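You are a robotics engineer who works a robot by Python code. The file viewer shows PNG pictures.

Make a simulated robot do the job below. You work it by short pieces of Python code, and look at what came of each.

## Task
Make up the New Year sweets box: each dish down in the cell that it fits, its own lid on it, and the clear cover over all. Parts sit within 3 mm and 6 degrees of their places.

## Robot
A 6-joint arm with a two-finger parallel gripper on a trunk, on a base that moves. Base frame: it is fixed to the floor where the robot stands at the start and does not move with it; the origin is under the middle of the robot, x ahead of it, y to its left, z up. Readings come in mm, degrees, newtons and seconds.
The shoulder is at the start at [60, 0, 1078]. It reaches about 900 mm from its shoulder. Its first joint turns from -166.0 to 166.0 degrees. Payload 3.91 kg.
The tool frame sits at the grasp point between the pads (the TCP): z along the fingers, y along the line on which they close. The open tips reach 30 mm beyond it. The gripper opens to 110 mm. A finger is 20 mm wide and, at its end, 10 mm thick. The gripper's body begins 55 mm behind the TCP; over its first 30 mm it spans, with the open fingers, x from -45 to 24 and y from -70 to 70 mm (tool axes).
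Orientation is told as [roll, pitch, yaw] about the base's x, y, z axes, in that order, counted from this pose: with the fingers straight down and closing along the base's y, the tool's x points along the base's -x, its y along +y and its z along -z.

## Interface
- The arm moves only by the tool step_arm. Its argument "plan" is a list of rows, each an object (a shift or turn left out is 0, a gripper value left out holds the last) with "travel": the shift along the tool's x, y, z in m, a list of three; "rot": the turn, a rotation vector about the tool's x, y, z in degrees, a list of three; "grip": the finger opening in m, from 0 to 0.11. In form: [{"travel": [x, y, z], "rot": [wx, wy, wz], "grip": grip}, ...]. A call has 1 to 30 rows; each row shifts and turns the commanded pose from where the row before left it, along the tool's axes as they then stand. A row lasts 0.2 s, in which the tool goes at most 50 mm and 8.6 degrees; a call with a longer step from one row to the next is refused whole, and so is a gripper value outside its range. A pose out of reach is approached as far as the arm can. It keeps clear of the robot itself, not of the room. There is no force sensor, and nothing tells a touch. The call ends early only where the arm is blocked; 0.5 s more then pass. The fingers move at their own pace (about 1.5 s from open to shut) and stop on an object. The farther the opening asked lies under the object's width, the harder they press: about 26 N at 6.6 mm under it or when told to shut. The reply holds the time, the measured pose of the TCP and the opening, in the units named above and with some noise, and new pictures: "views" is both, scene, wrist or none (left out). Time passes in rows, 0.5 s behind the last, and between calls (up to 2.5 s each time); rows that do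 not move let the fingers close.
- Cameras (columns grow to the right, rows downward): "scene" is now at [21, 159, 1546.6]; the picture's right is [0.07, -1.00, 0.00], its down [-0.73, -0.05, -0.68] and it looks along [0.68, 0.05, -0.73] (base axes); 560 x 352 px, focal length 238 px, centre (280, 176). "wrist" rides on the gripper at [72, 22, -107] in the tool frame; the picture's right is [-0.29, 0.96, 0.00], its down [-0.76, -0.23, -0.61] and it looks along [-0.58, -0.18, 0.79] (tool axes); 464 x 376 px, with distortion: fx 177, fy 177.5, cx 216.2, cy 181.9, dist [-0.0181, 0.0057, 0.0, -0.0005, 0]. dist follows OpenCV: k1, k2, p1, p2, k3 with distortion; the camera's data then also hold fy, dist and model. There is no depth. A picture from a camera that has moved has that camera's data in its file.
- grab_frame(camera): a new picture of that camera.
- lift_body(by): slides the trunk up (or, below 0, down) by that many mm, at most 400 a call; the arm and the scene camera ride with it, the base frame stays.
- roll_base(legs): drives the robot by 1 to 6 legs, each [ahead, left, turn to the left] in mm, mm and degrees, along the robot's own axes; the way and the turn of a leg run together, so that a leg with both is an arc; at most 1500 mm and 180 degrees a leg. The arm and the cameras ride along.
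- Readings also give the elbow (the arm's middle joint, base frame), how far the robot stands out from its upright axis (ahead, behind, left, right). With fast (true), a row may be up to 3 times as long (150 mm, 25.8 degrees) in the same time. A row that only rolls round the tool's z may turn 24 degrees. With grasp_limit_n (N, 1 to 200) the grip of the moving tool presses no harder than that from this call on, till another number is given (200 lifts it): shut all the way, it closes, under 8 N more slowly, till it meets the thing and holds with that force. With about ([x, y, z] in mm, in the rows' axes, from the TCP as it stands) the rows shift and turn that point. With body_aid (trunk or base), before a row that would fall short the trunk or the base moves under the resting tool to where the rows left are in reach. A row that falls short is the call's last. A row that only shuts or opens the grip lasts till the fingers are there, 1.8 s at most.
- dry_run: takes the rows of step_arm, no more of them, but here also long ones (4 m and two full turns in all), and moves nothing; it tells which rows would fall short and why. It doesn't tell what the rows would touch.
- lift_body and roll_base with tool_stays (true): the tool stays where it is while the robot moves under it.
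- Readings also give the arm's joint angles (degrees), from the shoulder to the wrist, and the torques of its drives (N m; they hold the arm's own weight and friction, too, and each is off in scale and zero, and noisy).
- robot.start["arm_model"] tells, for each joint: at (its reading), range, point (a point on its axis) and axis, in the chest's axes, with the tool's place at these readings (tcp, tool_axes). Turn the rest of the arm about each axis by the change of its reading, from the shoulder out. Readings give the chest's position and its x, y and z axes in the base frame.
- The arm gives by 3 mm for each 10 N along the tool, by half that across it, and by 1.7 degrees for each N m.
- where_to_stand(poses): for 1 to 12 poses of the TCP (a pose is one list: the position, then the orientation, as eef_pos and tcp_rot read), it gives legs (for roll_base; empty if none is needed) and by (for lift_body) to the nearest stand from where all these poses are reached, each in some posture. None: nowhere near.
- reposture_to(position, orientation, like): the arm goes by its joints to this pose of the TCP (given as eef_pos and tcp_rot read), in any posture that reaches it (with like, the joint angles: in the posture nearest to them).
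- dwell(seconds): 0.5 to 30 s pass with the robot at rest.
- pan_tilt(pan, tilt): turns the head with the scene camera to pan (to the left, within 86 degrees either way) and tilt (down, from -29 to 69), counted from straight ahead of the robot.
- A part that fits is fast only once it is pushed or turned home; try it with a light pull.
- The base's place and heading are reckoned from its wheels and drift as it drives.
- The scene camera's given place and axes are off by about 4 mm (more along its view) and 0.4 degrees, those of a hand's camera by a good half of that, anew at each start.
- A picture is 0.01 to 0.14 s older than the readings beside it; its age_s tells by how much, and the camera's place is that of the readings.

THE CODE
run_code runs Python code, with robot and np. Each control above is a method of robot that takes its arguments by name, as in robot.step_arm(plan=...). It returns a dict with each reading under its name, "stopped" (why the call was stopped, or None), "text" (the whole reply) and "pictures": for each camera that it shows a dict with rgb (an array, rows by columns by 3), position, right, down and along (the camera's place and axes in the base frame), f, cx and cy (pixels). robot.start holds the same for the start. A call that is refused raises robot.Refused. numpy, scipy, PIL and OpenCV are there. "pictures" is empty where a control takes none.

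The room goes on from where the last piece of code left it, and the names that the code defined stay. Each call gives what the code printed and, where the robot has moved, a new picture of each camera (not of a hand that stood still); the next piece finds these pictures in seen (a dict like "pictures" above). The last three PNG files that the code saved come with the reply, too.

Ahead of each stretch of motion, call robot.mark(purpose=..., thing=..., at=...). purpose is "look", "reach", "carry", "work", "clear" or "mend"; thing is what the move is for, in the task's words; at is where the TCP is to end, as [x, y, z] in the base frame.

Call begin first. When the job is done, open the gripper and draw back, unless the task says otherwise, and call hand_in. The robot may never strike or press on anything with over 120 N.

Request:
begin()

```text
The code runs in /workdir/runs/start0.
t: 0.0
eef_pos: [461.5, -63.3, 1061.1]
tcp_rot: [-0.1, 0.0, -0.1]
finger_gap: 109.8
joint angles: [9.0, 22.1, 0.0, 91.0, 0.0, 66.9, -9.0]
joint torques: [0.11, -12.87, -0.14, -7.07, -0.05, 0.17, -0.07]
elbow: [169.4, -20.6, 1427.5]
trunk travel left (down, up): [-518.0, 72.0]
robot x, y, heading: [-3.7, 3.9, 0.2]
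stands out: [508.0, 296.0, 296.0, 296.0]
chest position: [0.0, 0.6, 1077.5]
chest axes: [[1.0, 0.0, -0.0006], [0.0, 1.0, -0.0003], [0.0006, 0.0003, 1.0]]
head pan, tilt: [4.1, 47.2]
at 0 s; pictures: scene, wrist
```

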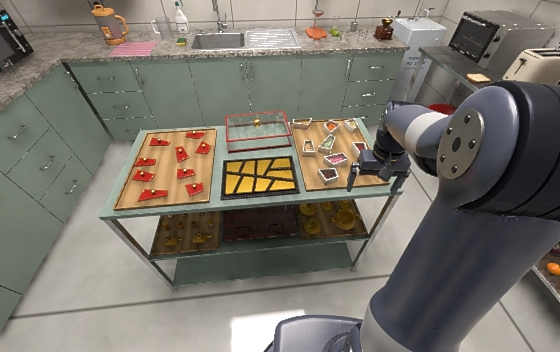

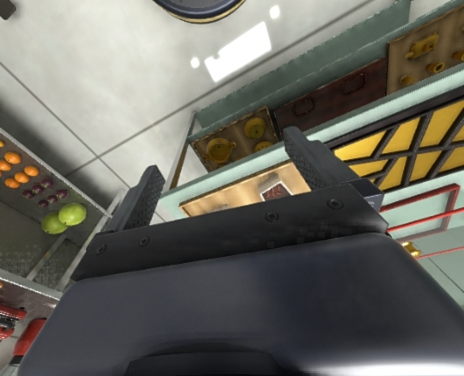

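```python
from PIL import Image
import cv2
print(robot.start.keys())
for k,v in robot.start.items():
    if k not in('pictures','text'): print(k,v)
p=robot.start['pictures']['scene']
print({k:v for k,v in p.items() if k!='rgb'})
print({k:v for k,v in robot.start['pictures']['wrist'].items() if k!='rgb'})
im=Image.fromarray(p['rgb']).crop((90,100,420,230)).resize((1650,650),Image.LANCZOS); im.save('a.png')
```

```text
dict_keys(['stopped', 'text', 't', 'eef_pos', 'tcp_rot', 'finger_gap', 'joint angles', 'joint torques', 'elbow', 'trunk travel left (down, up)', 'robot x, y, heading', 'stands out', 'chest position', 'chest axes', 'head pan, tilt', 'pictures', 'arm_model'])
stopped None
t 0.0
eef_pos [461.5, -63.3, 1061.1]
tcp_rot [-0.1, 0.0, -0.1]
finger_gap 109.8
joint angles [9.0, 22.1, 0.0, 91.0, 0.0, 66.9, -9.0]
joint torques [0.11, -12.87, -0.14, -7.07, -0.05, 0.17, -0.07]
elbow [169.4, -20.6, 1427.5]
trunk travel left (down, up) [-518.0, 72.0]
robot x, y, heading [-3.7, 3.9, 0.2]
stands out [508.0, 296.0, 296.0, 296.0]
chest position [0.0, 0.6, 1077.5]
chest axes [[1.0, 0.0, -0.0006], [0.0, 1.0, -0.0003], [0.0006, 0.0003, 1.0]]
head pan, tilt [4.1, 47.2]
arm_model {'at': [8.98, 22.12, 0.0, 90.96, -0.01, 66.92, -8.98], 'range': [[-164.0, 164.0], [-84.0, 118.0], [0.0, 0.0], [2.0, 152.0], [-164.0, 164.0], [-115.0, 115.0], [-172.0, 172.0]], 'point': [[59.5, -0.3, -165.4], [59.4, -0.3, 0.2], [100.0, -6.8, 101.4], [167.2, -17.5, 348.7], [253.3, -31.1, 279.0], [460.9, -63.9, 189.6], [461.0, -63.9, 119.6]], 'axis': [[0.0006, 0.0003, -1.0], [0.1561, 0.9877, 0.0004], [0.0, 0.0, 0.0], [0.1561, 0.9877, 0.0004], [0.9089, -0.1435, -0.3916], [0.156, 0.9878, 0.0003], [0.0005, 0.0002, -1.0]], 'slides': [False, False, False, False, False, False, False], 'tcp': [461.1, -63.8, -15.4], 'tool_axes':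 [[-1.0, 0.0, -0.0005], [0.0, 1.0, 0.0002], [0.0005, 0.0002, -1.0]]}
{'position': array([  21. ,  159. , 1546.6]), 'right': array([ 7.140e-02, -9.974e-01,  3.000e-04]), 'down': array([-0.7327, -0.0527, -0.6785]), 'along': array([ 0.6767,  0.0483, -0.7346]), 'f': 238.3, 'cx': 280.0, 'cy': 176.0, 'age_s': 0.019}
{'position': array([ 391.8,  -40.7, 1166.8]), 'right': array([ 2.890e-01,  9.574e-01, -3.000e-04]), 'down': array([ 0.7599, -0.2293,  0.6082]), 'along': array([ 0.5822, -0.1759, -0.7938]), 'f': 177.0, 'cx': 216.2, 'cy': 181.9, 'fy': 177.5, 'dist': array([-0.0181,  0.0057,  0.    , -0.0005,  0.    ]), 'model': 'radial', 'age_s': 0.043}
at 0 s; pictures: a.png
```

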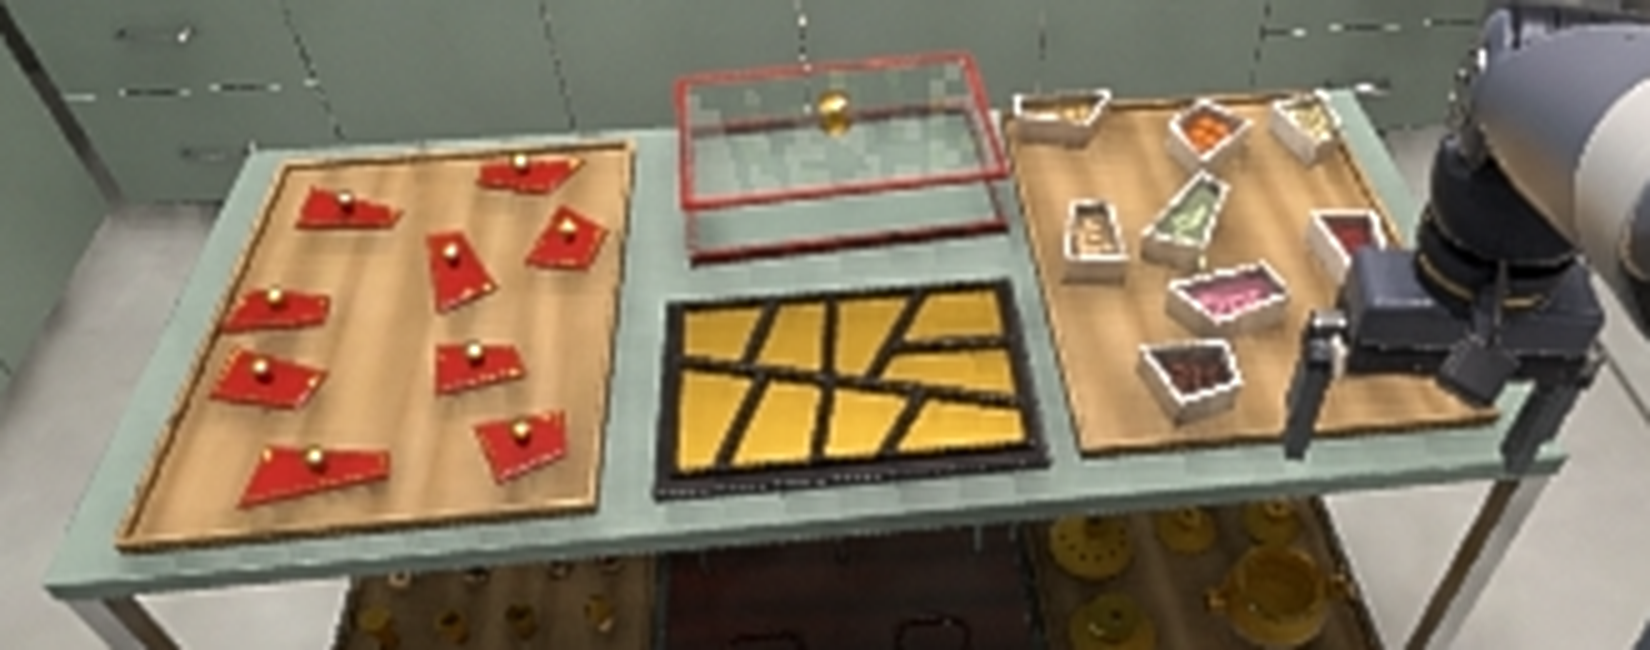

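```python
from scipy.spatial.transform import Rotation as Rot
from scipy.optimize import least_squares
def grab(cam,n=4):
    ps=[robot.grab_frame(camera=cam) for i in range(n)]
    P=[q['pictures'][cam] for q in ps]
    p=dict(P[-1]); p['rgb']=np.mean([q['rgb'].astype(float) for q in P],0)
    for k in('position','right','down','along'): p[k]=np.mean([q[k] for q in P],0)
    p['all']=P
    return p
def camR(p):
    R=np.array([p['right'],p['down'],p['along']],float).T
    U,S,Vt=np.linalg.svd(R); return U@Vt
def KD(p):
    return np.array([[p['f'],0,p['cx']],[0,p.get('fy',p['f']),p['cy']],[0,0,1.]]), np.array(p.get('dist',np.zeros(5)),float)
def proj(p,X):
    X=np.atleast_2d(np.array(X,float)); Y=(X-p['position'])@camR(p)
    K,D=KD(p); x=Y[:,0]/Y[:,2]; y=Y[:,1]/Y[:,2]; r2=x*x+y*y
    k=1+D[0]*r2+D[1]*r2**2+D[4]*r2**3
    xd=x*k+2*D[2]*x*y+D[3]*(r2+2*x*x); yd=y*k+D[2]*(r2+2*y*y)+2*D[3]*x*y
    return np.c_[K[0,0]*xd+K[0,2],K[1,1]*yd+K[1,2]]
def ray(p,uv):
    uv=np.atleast_2d(np.array(uv,float)); K,D=KD(p)
    n=cv2.undistortPointsIter(uv.reshape(-1,1,2),K,D,None,None,(3,50,1e-9)).reshape(-1,2)
    d=np.c_[n,np.ones(len(n))]@camR(p).T
    return d/np.linalg.norm(d,axis=1)[:,None]
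def onz(p,uv,z):
    d=ray(p,uv); t=(z-p['position'][2])/d[:,2]; return p['position']+d*t[:,None]
def tri(obs):
    A=np.zeros((3,3));b=np.zeros(3)
    for p,uv in obs:
        d=ray(p,uv)[0]; M=np.eye(3)-np.outer(d,d); A+=M; b+=M@p['position']
    X=np.linalg.solve(A,b); return X,[np.round(proj(p,X)[0]-uv,1) for p,uv in obs]
def u8(a): return np.clip(a,0,255).astype(np.uint8)
def zoom(p,box,s,name,grid=10):
    x0,y0,x1,y1=box
    a=cv2.resize(u8(p['rgb'])[y0:y1,x0:x1],None,fx=s,fy=s,interpolation=cv2.INTER_CUBIC).copy()
    if grid:
        for x in range((x0//grid+1)*grid,x1,grid):
            X=int((x-x0+.5)*s); cv2.line(a,(X,0),(X,8),(0,255,255),1); cv2.putText(a,str(x),(X-12,20),0,.4,(0,255,255),1)
        for y in range((y0//grid+1)*grid,y1,grid):
            Y=int((y-y0+.5)*s); cv2.line(a,(0,Y),(8,Y),(0,255,255),1); cv2.putText(a,str(y),(10,Y+4),0,.4,(0,255,255),1)
    Image.fromarray(a).save(name); return a
S0=grab('scene',8); W0=grab('wrist',8)
print([q['position'] for q in S0['all']][:4],[q['position'] for q in W0['all']][:4])
print(np.std([q['rgb'].astype(float) for q in S0['all']],0).mean())
zoom(S0,(210,100,420,215),8,'a.png'); zoom(W0,(160,60,464,290),5,'b.png')
```

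```text
[array([  21. ,  159. , 1546.6]), array([  21. ,  159. , 1546.6]), array([  21. ,  159. , 1546.6]), array([  21. ,  159. , 1546.6])] [array([ 391.8,  -40.7, 1166.8]), array([ 391.8,  -40.7, 1166.8]), array([ 391.8,  -40.7, 1166.8]), array([ 391.8,  -40.7, 1166.8])]
0.6939540454408336
at 0 s; pictures: a.png, b.png
```

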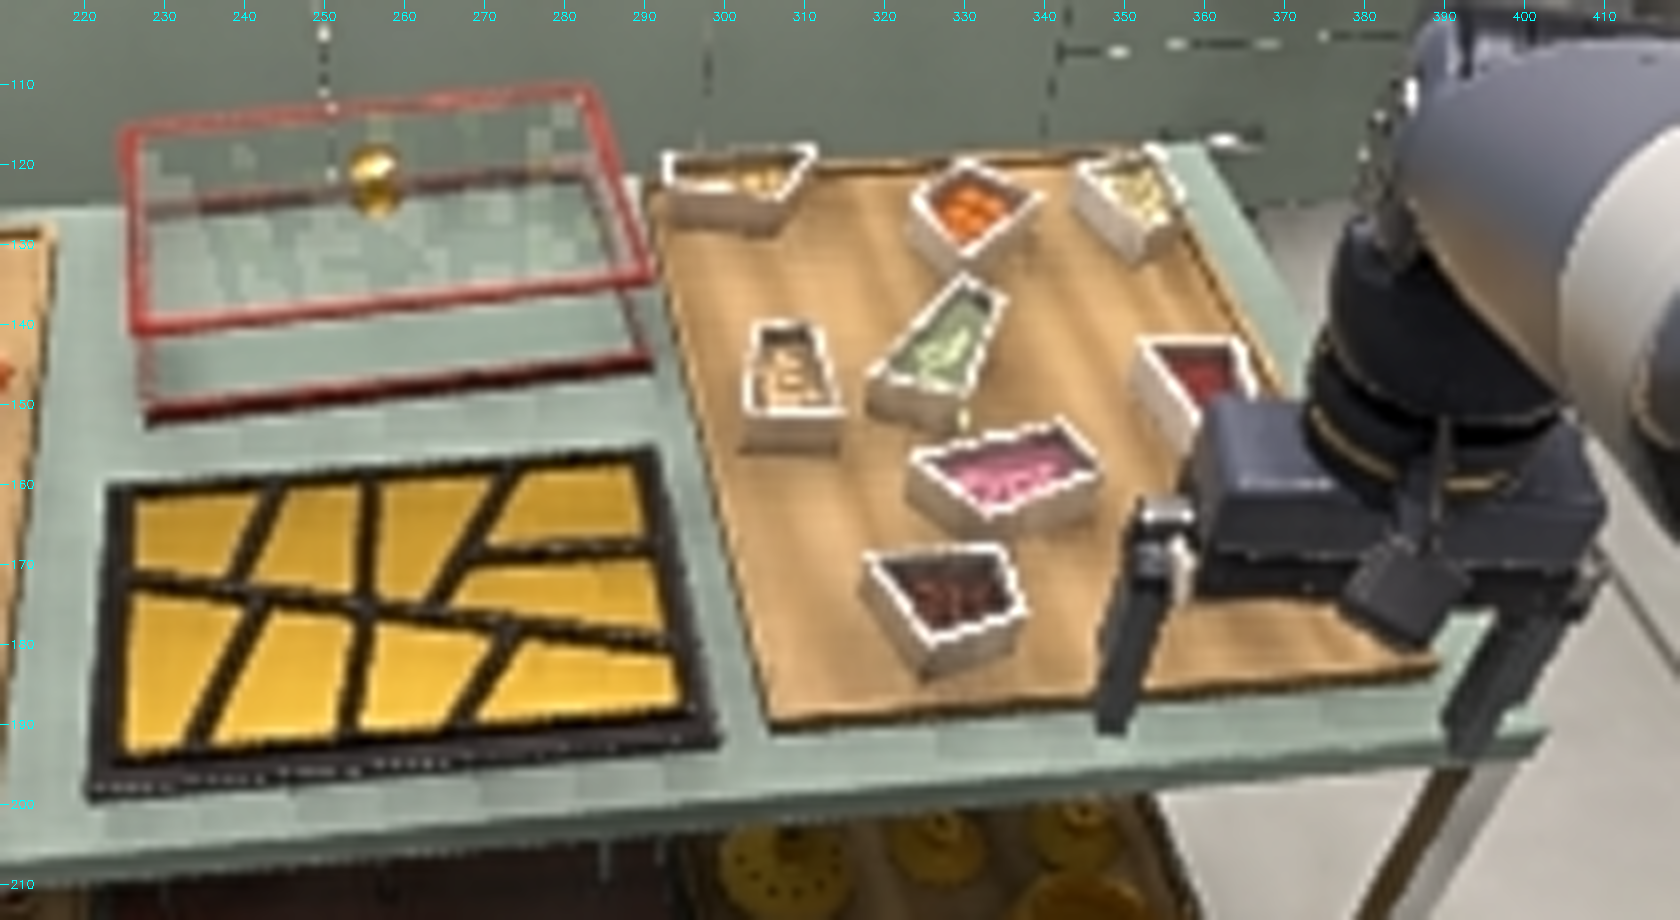

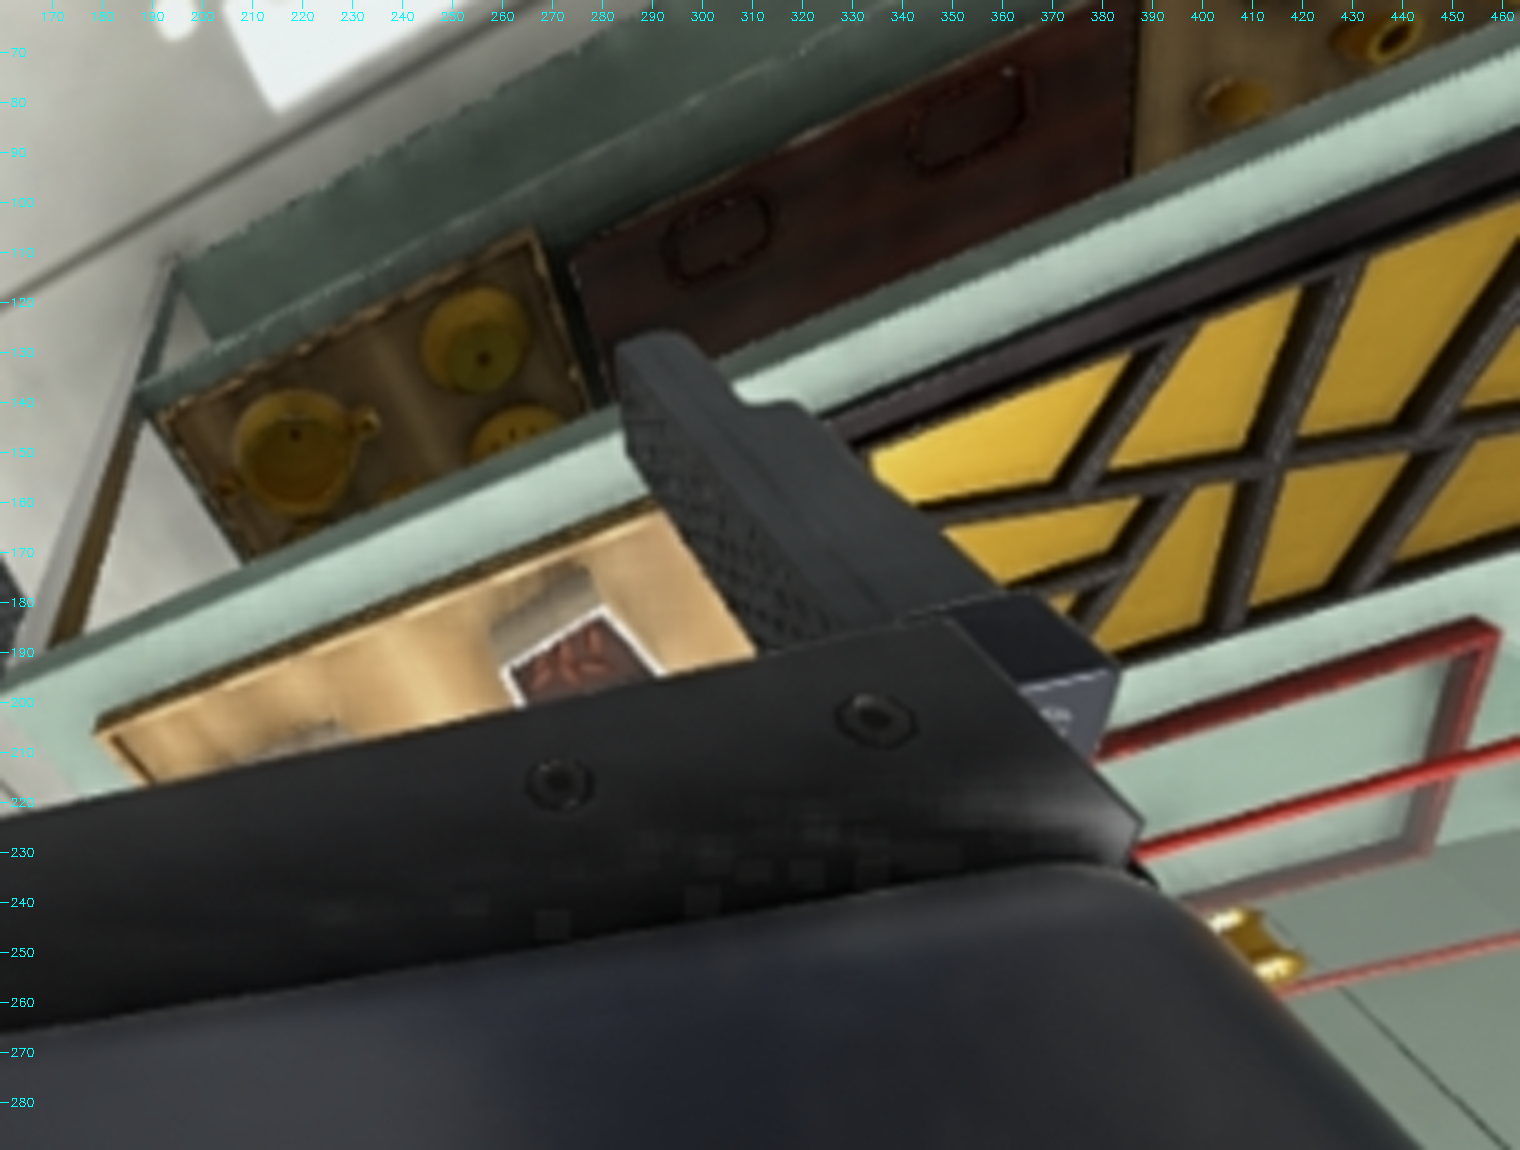

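```python
for n,a,b in [('junc',(254.8,175.3),(413,152.3)),('junc2',(274,178.3),(376,158)),('traycorner',(389,182),(179,204.5)),('dishrim',(326,179.3),(280.5,180.7)),('dishrim2',(337.5,175.3),(259.7,193.7)),('coverbot',(227.5,151.5),(456,183)),('knob',(256.3,121),(414,251.5))]:
    X,r=tri([(S0,a),(W0,b)]); print(n,X.round(1),r)
def ortho(p,z,x0,x1,y0,y1,s=2,name=None,grid=50):
    # top view: up=+x, left=+y ; s px per mm
    H=int((x1-x0)*s);W=int((y1-y0)*s)
    xs=x1-(np.arange(H)+.5)/s; ys=y1-(np.arange(W)+.5)/s
    XX,YY=np.meshgrid(xs,ys,indexing='ij')
    uv=proj(p,np.c_[XX.ravel(),YY.ravel(),np.full(XX.size,z)]).astype(np.float32).reshape(H,W,2)
    a=cv2.remap(u8(p['rgb']),uv[...,0],uv[...,1],cv2.INTER_CUBIC)
    if grid:
        for x in np.arange(np.ceil(x0/grid)*grid,x1,grid):
            r=int((x1-x)*s); cv2.line(a,(0,r),(10,r),(0,255,255),1); cv2.putText(a,str(int(x)),(12,r+4),0,.45,(0,255,255),1)
        for y in np.arange(np.ceil(y0/grid)*grid,y1,grid):
            c=int((y1-y)*s); cv2.line(a,(c,0),(c,10),(0,255,255),1); cv2.putText(a,str(int(y)),(c-14,24),0,.45,(0,255,255),1)
    if name: Image.fromarray(a).save(name)
    return a
ortho(S0,850,450,1150,-400,900,1.3,'a.png');
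```

```text
junc [679.3 309.6 832.1] [array([ 0. , -0.6]), array([-0.5, -1.2])]
junc2 [663.1 229.  840.2] [array([-0., -1.]), array([-0.7, -1.8])]
traycorner [ 707.4 -247.9  800.6] [array([ 0.1, -0.1]), array([ 0.1, -0.2])]
dishrim [650.1  25.5 861.7] [array([-0. , -0.5]), array([-0.3, -0.9])]
dishrim2 [679.8 -22.5 856. ] [array([ 0. , -0.5]), array([-0.2, -0.7])]
coverbot [821.7 456.5 822.7] [array([-0. ,  0.1]), array([0.1, 0.3])]
knob [942.7 333.4 914. ] [array([ 0.2, -0.5]), array([-0. , -0.9])]
at 0 s; pictures: a.png
```

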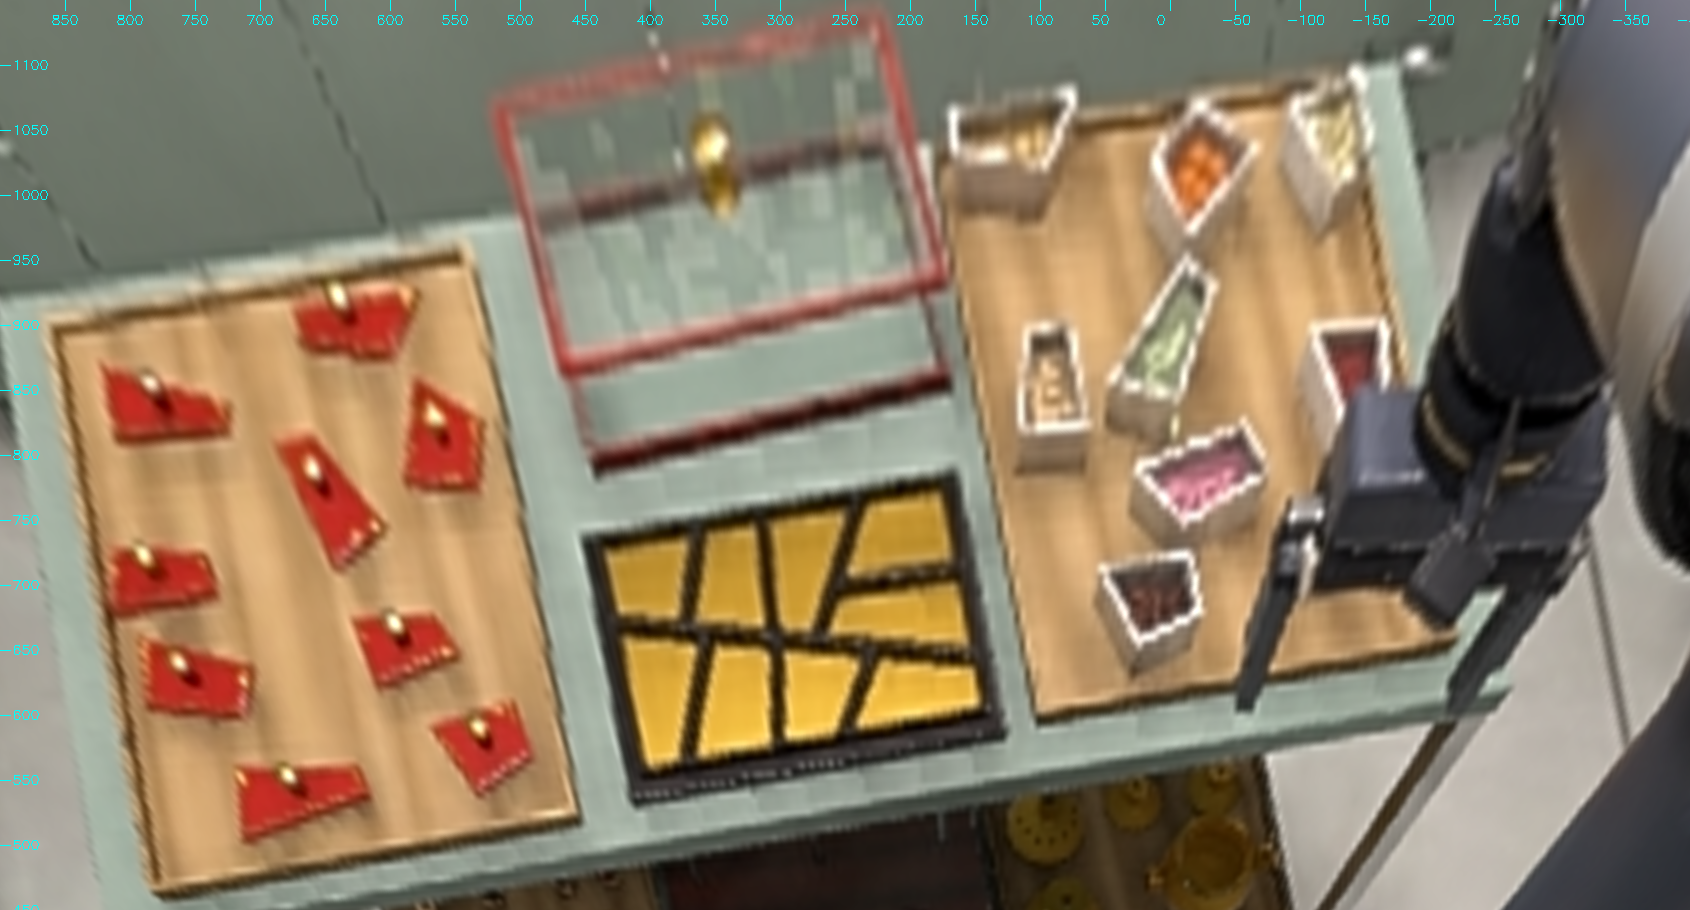

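```python
ortho(S0,818,450,1150,-400,950,1.25,'a.png');
for n,uv,z in [('tab NR',(402.5,190.5),818),('tab NL',(99,217),818),('tab FR',(360,117.5),818),('tab FL',(140,130.5),818),
 ('d far-left',(302,121),858),('d orange',(331,125),858),('d far-right',(351,123),858),('d nut',(308.5,145.5),858),('d green',(327,142),858),('d red',(360,147),858),('d pink',(335,158),858),('d date',(328,173),858)]:
    print(n,onz(S0,uv,z).round(0))
am=robot.start['arm_model']
P=np.array(am['point']); print(np.linalg.norm(P[3]-P[1]),np.linalg.norm(P[5]-P[3]),np.linalg.norm(np.array(am['tcp'])-P[5]))
for poses in [[[1040,-120,850,0,0,0],[1020,130,850,0,0,0],[620,400,850,0,0,0]]]:
    r=robot.where_to_stand(poses=poses); print(r['text'])
```

```text
tab NR [[ 649. -280.  818.]]
tab NL [[446. 841. 818.]]
tab FR [[1151. -192.  818.]]
tab FL [[954. 935. 818.]]
d far-left [[1037.  121.  858.]]
d orange [[1013.  -21.  858.]]
d far-right [[1037. -121.  858.]]
d nut [[849.  91. 858.]]
d green [[880.   7. 858.]]
d red [[ 855. -137.  858.]]
d pink [[775. -20. 858.]]
d date [[685.  15. 858.]]
365.1971111605348 337.23205660197846 205.00012195118325
legs: None
by: None
at 0 s; pictures: scene, wrist, a.png
```

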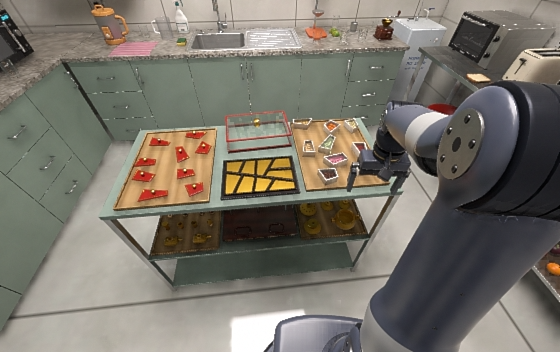

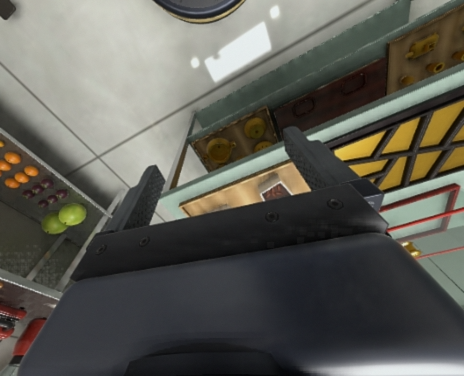

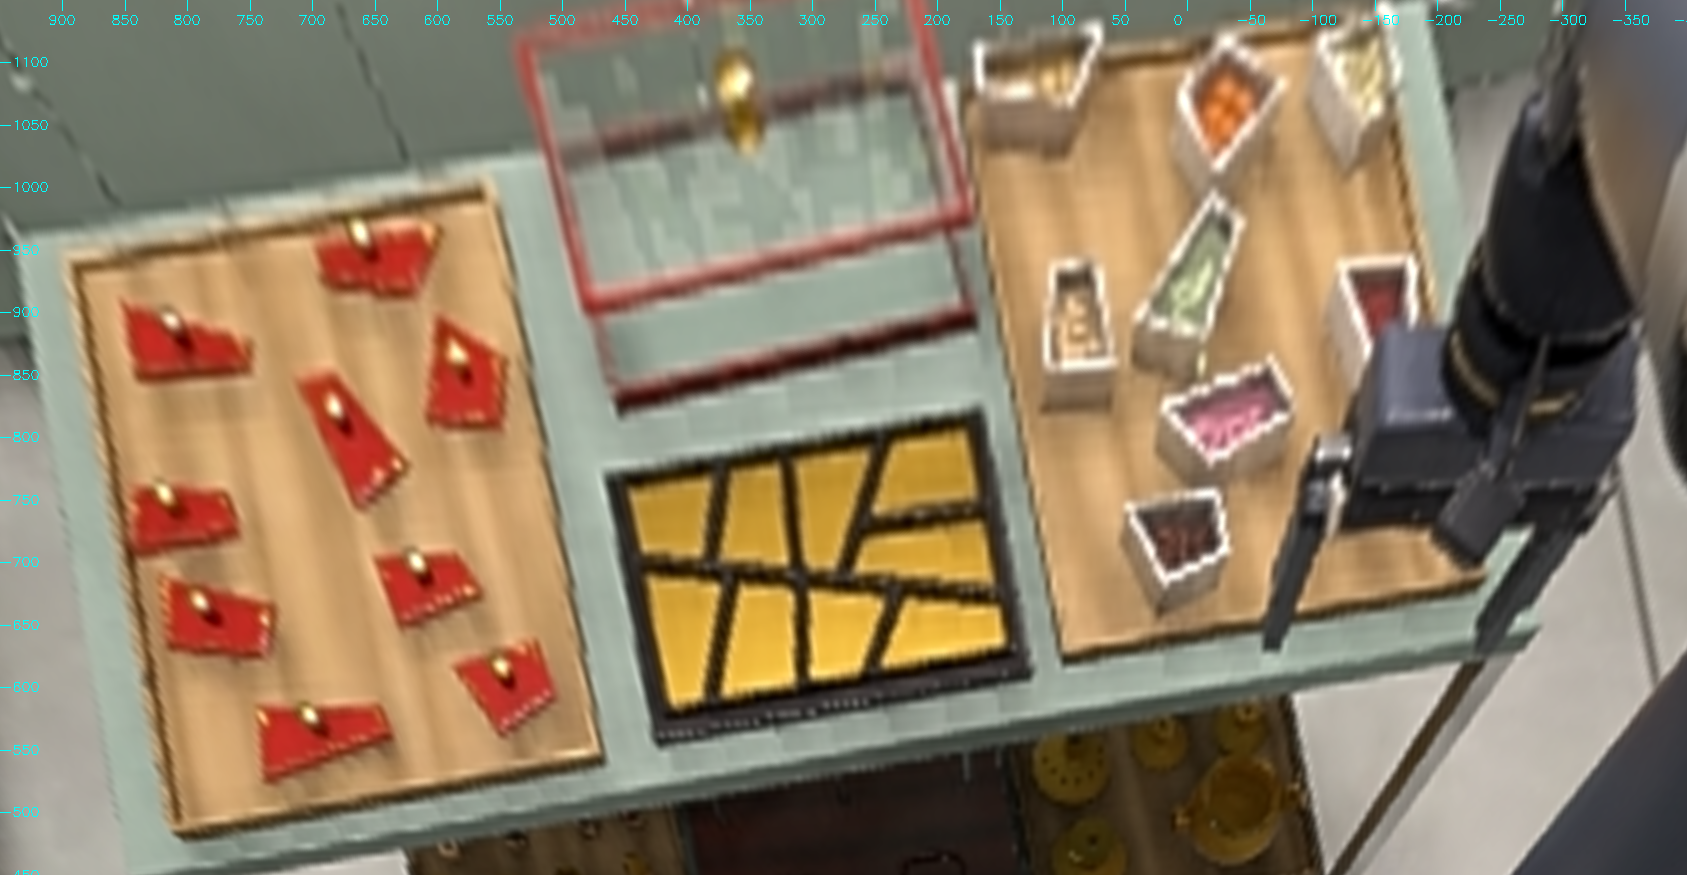

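```python
zoom(S0,(90,170,420,352),5,'a.png'); zoom(W0,(100,0,464,220),4,'b.png')
```

```text
at 0 s; pictures: a.png, b.png
```

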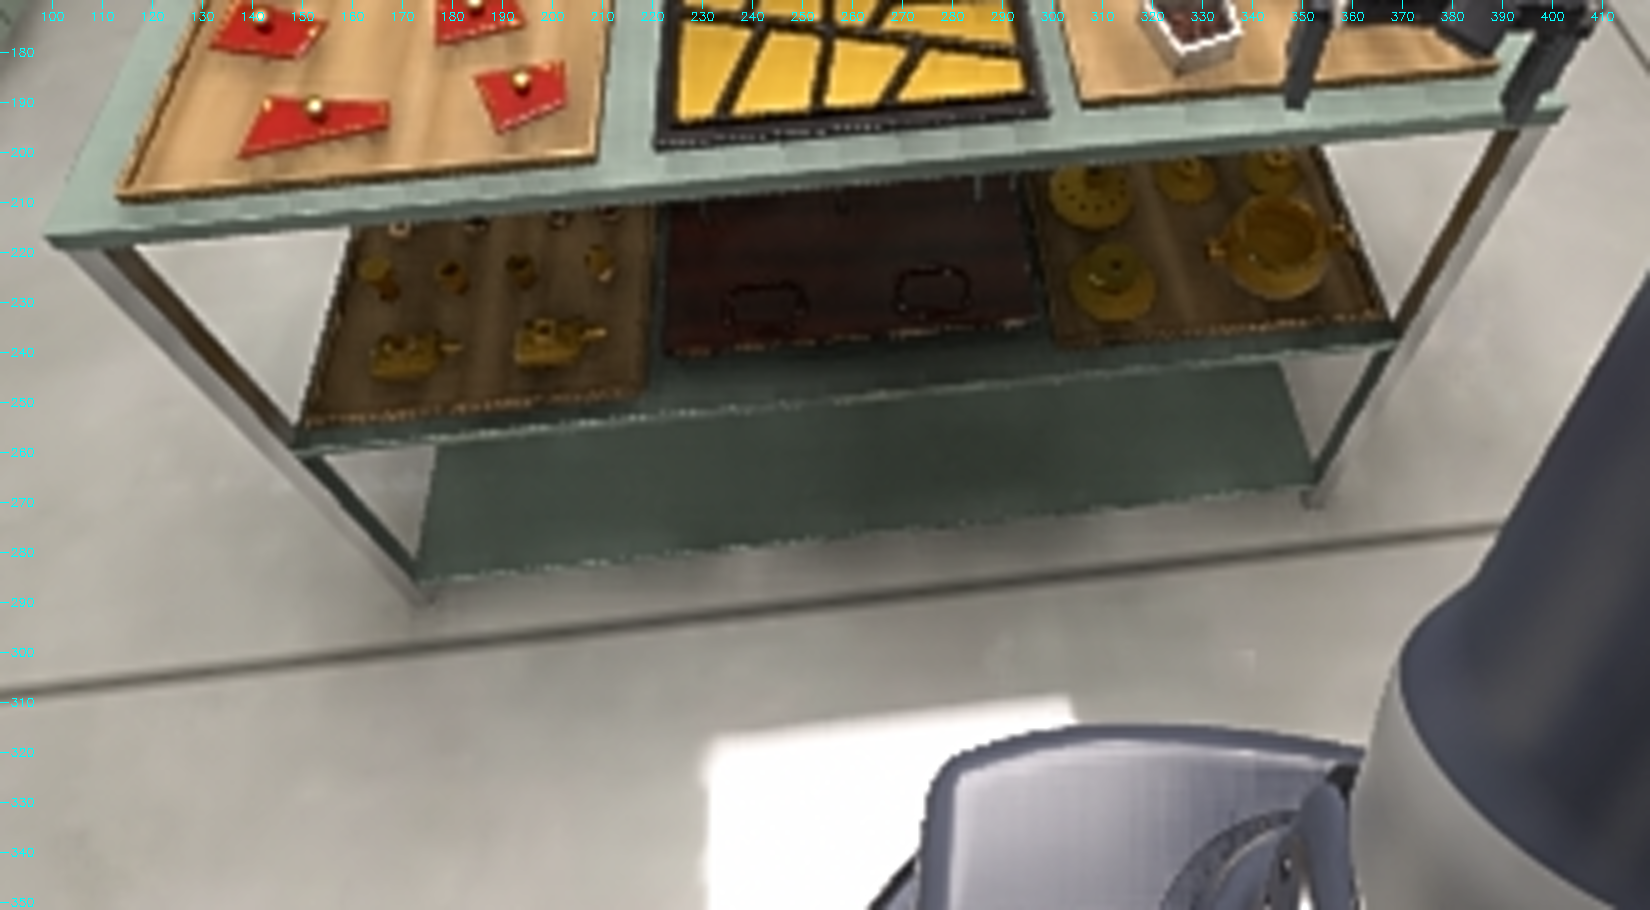

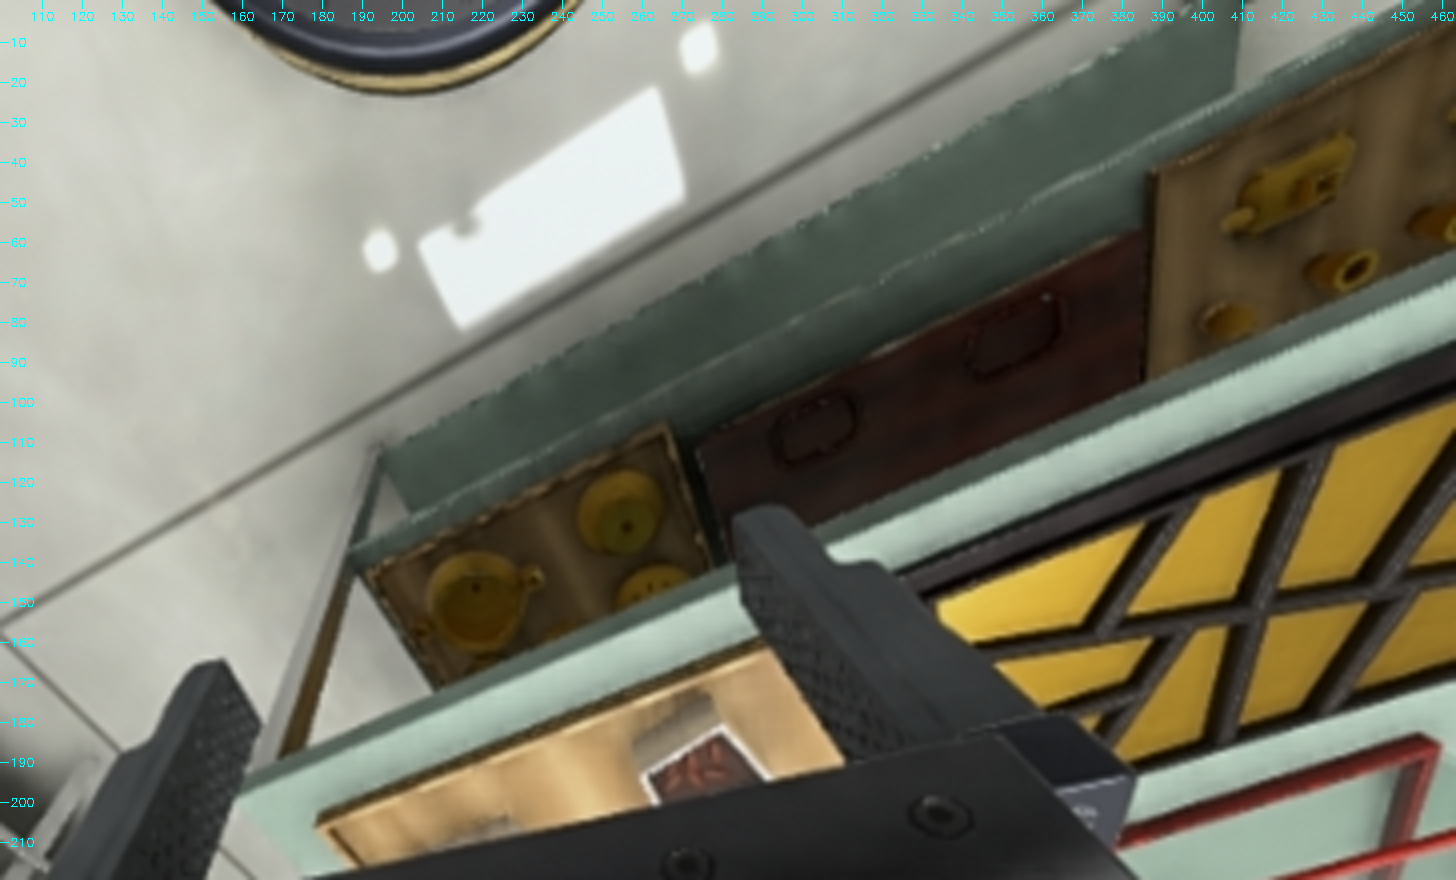

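```python
th=np.radians(10.3); U=np.array([np.cos(th),np.sin(th)]); V=np.array([-U[1],U[0]])
def uvv(X): X=np.array(X).reshape(-1)[:2]; return np.round([X@U,X@V],0)
for n,p,uv,z in [('footL',S0,(174,290),0),('footR',S0,(353,270.7),0),('footR w',W0,(193,110.5),0),('lowshelf',S0,(260,276.5),60),('lowshelf w',W0,(300,58),60),('lowshelf',S0,(260,276.5),100),('lowshelf w',W0,(300,58),100),('mid',S0,(260,248.5),420),('mid w',W0,(300,78),420),('top',S0,(260,202.7),818),('top w',W0,(400,110.5),818),('base',W0,(200,22),250)]:
    print(n,uvv(onz(p,uv,z)))
a=ortho(S0,858,580,1110,-230,200,2,None); b=ortho(S0,835,540,840,110,480,2,None); c=ortho(S0,828,480,1010,480,880,2,None)
Hh=max(a.shape[0],c.shape[0]); 
def pad(x,H): return np.vstack([x,np.zeros((H-x.shape[0],x.shape[1],3),np.uint8)])
Image.fromarray(np.hstack([pad(c,Hh),pad(b,Hh),pad(a,Hh)])).save('a.png')
```

```text
footL [594. 746.]
footR [ 590. -381.]
footR w [ 599. -389.]
lowshelf [596. 216.]
lowshelf w [614. 256.]
lowshelf [581. 214.]
lowshelf w [606. 242.]
mid [601. 193.]
mid w [599. 124.]
top [590. 170.]
top w [624. 161.]
base [ 280. -130.]
at 0 s; pictures: none, as the robot has not moved
```

View /workdir/runs/start0/a.png

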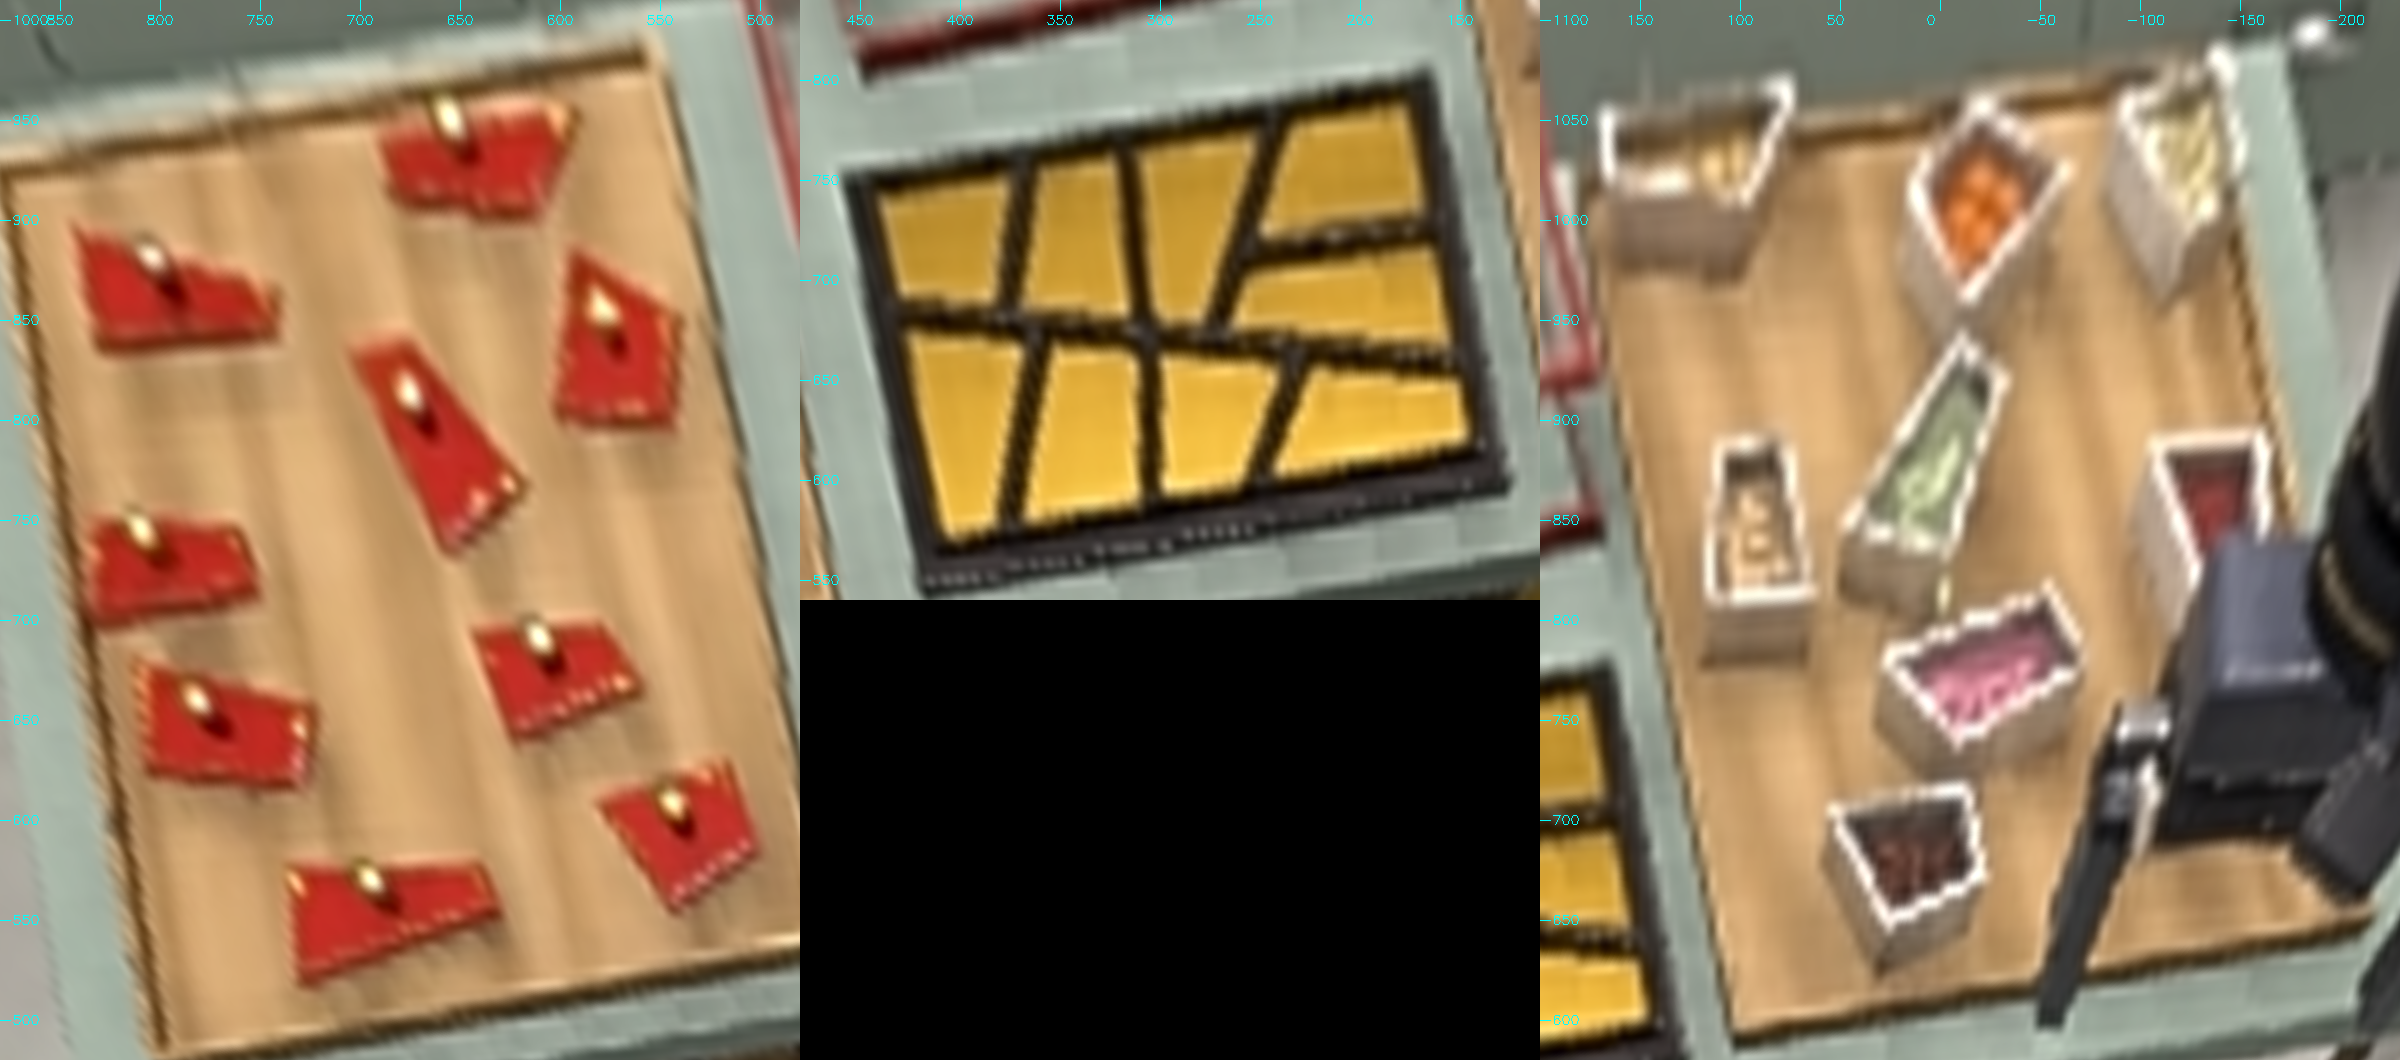

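```python
robot.mark(purpose='reach',thing='dishes on the tray',at=[755,-155,1061])
r=robot.roll_base(legs=[[293,-92,0]]); print(r['text'])
S1=grab('scene',4); W1=grab('wrist',4)
zoom(W1,(0,0,464,260),3.5,'b.png',20); zoom(S1,(0,120,440,352),4,'a.png',20);
```

```text
t: 2.3
eef_pos: [754.7, -152.7, 1061.5]
tcp_rot: [0.0, 0.1, 0.2]
finger_gap: 109.8
joint angles: [9.0, 22.2, 0.0, 90.9, 0.0, 67.0, -9.0]
joint torques: [0.01, -12.67, -0.21, -7.06, -0.08, 0.09, -0.01]
elbow: [459.3, -106.0, 1425.6]
trunk travel left (down, up): [-518.0, 72.0]
robot x, y, heading: [294.1, -90.4, 0.4]
stands out: [508.0, 296.0, 296.0, 296.0]
chest position: [293.2, -91.1, 1077.0]
chest axes: [[1.0, 0.0043, -0.0006], [-0.0043, 1.0, -0.0003], [0.0006, 0.0003, 1.0]]
head pan, tilt: [4.1, 47.2]
at 2 s; pictures: scene, wrist, b.png, a.png
```

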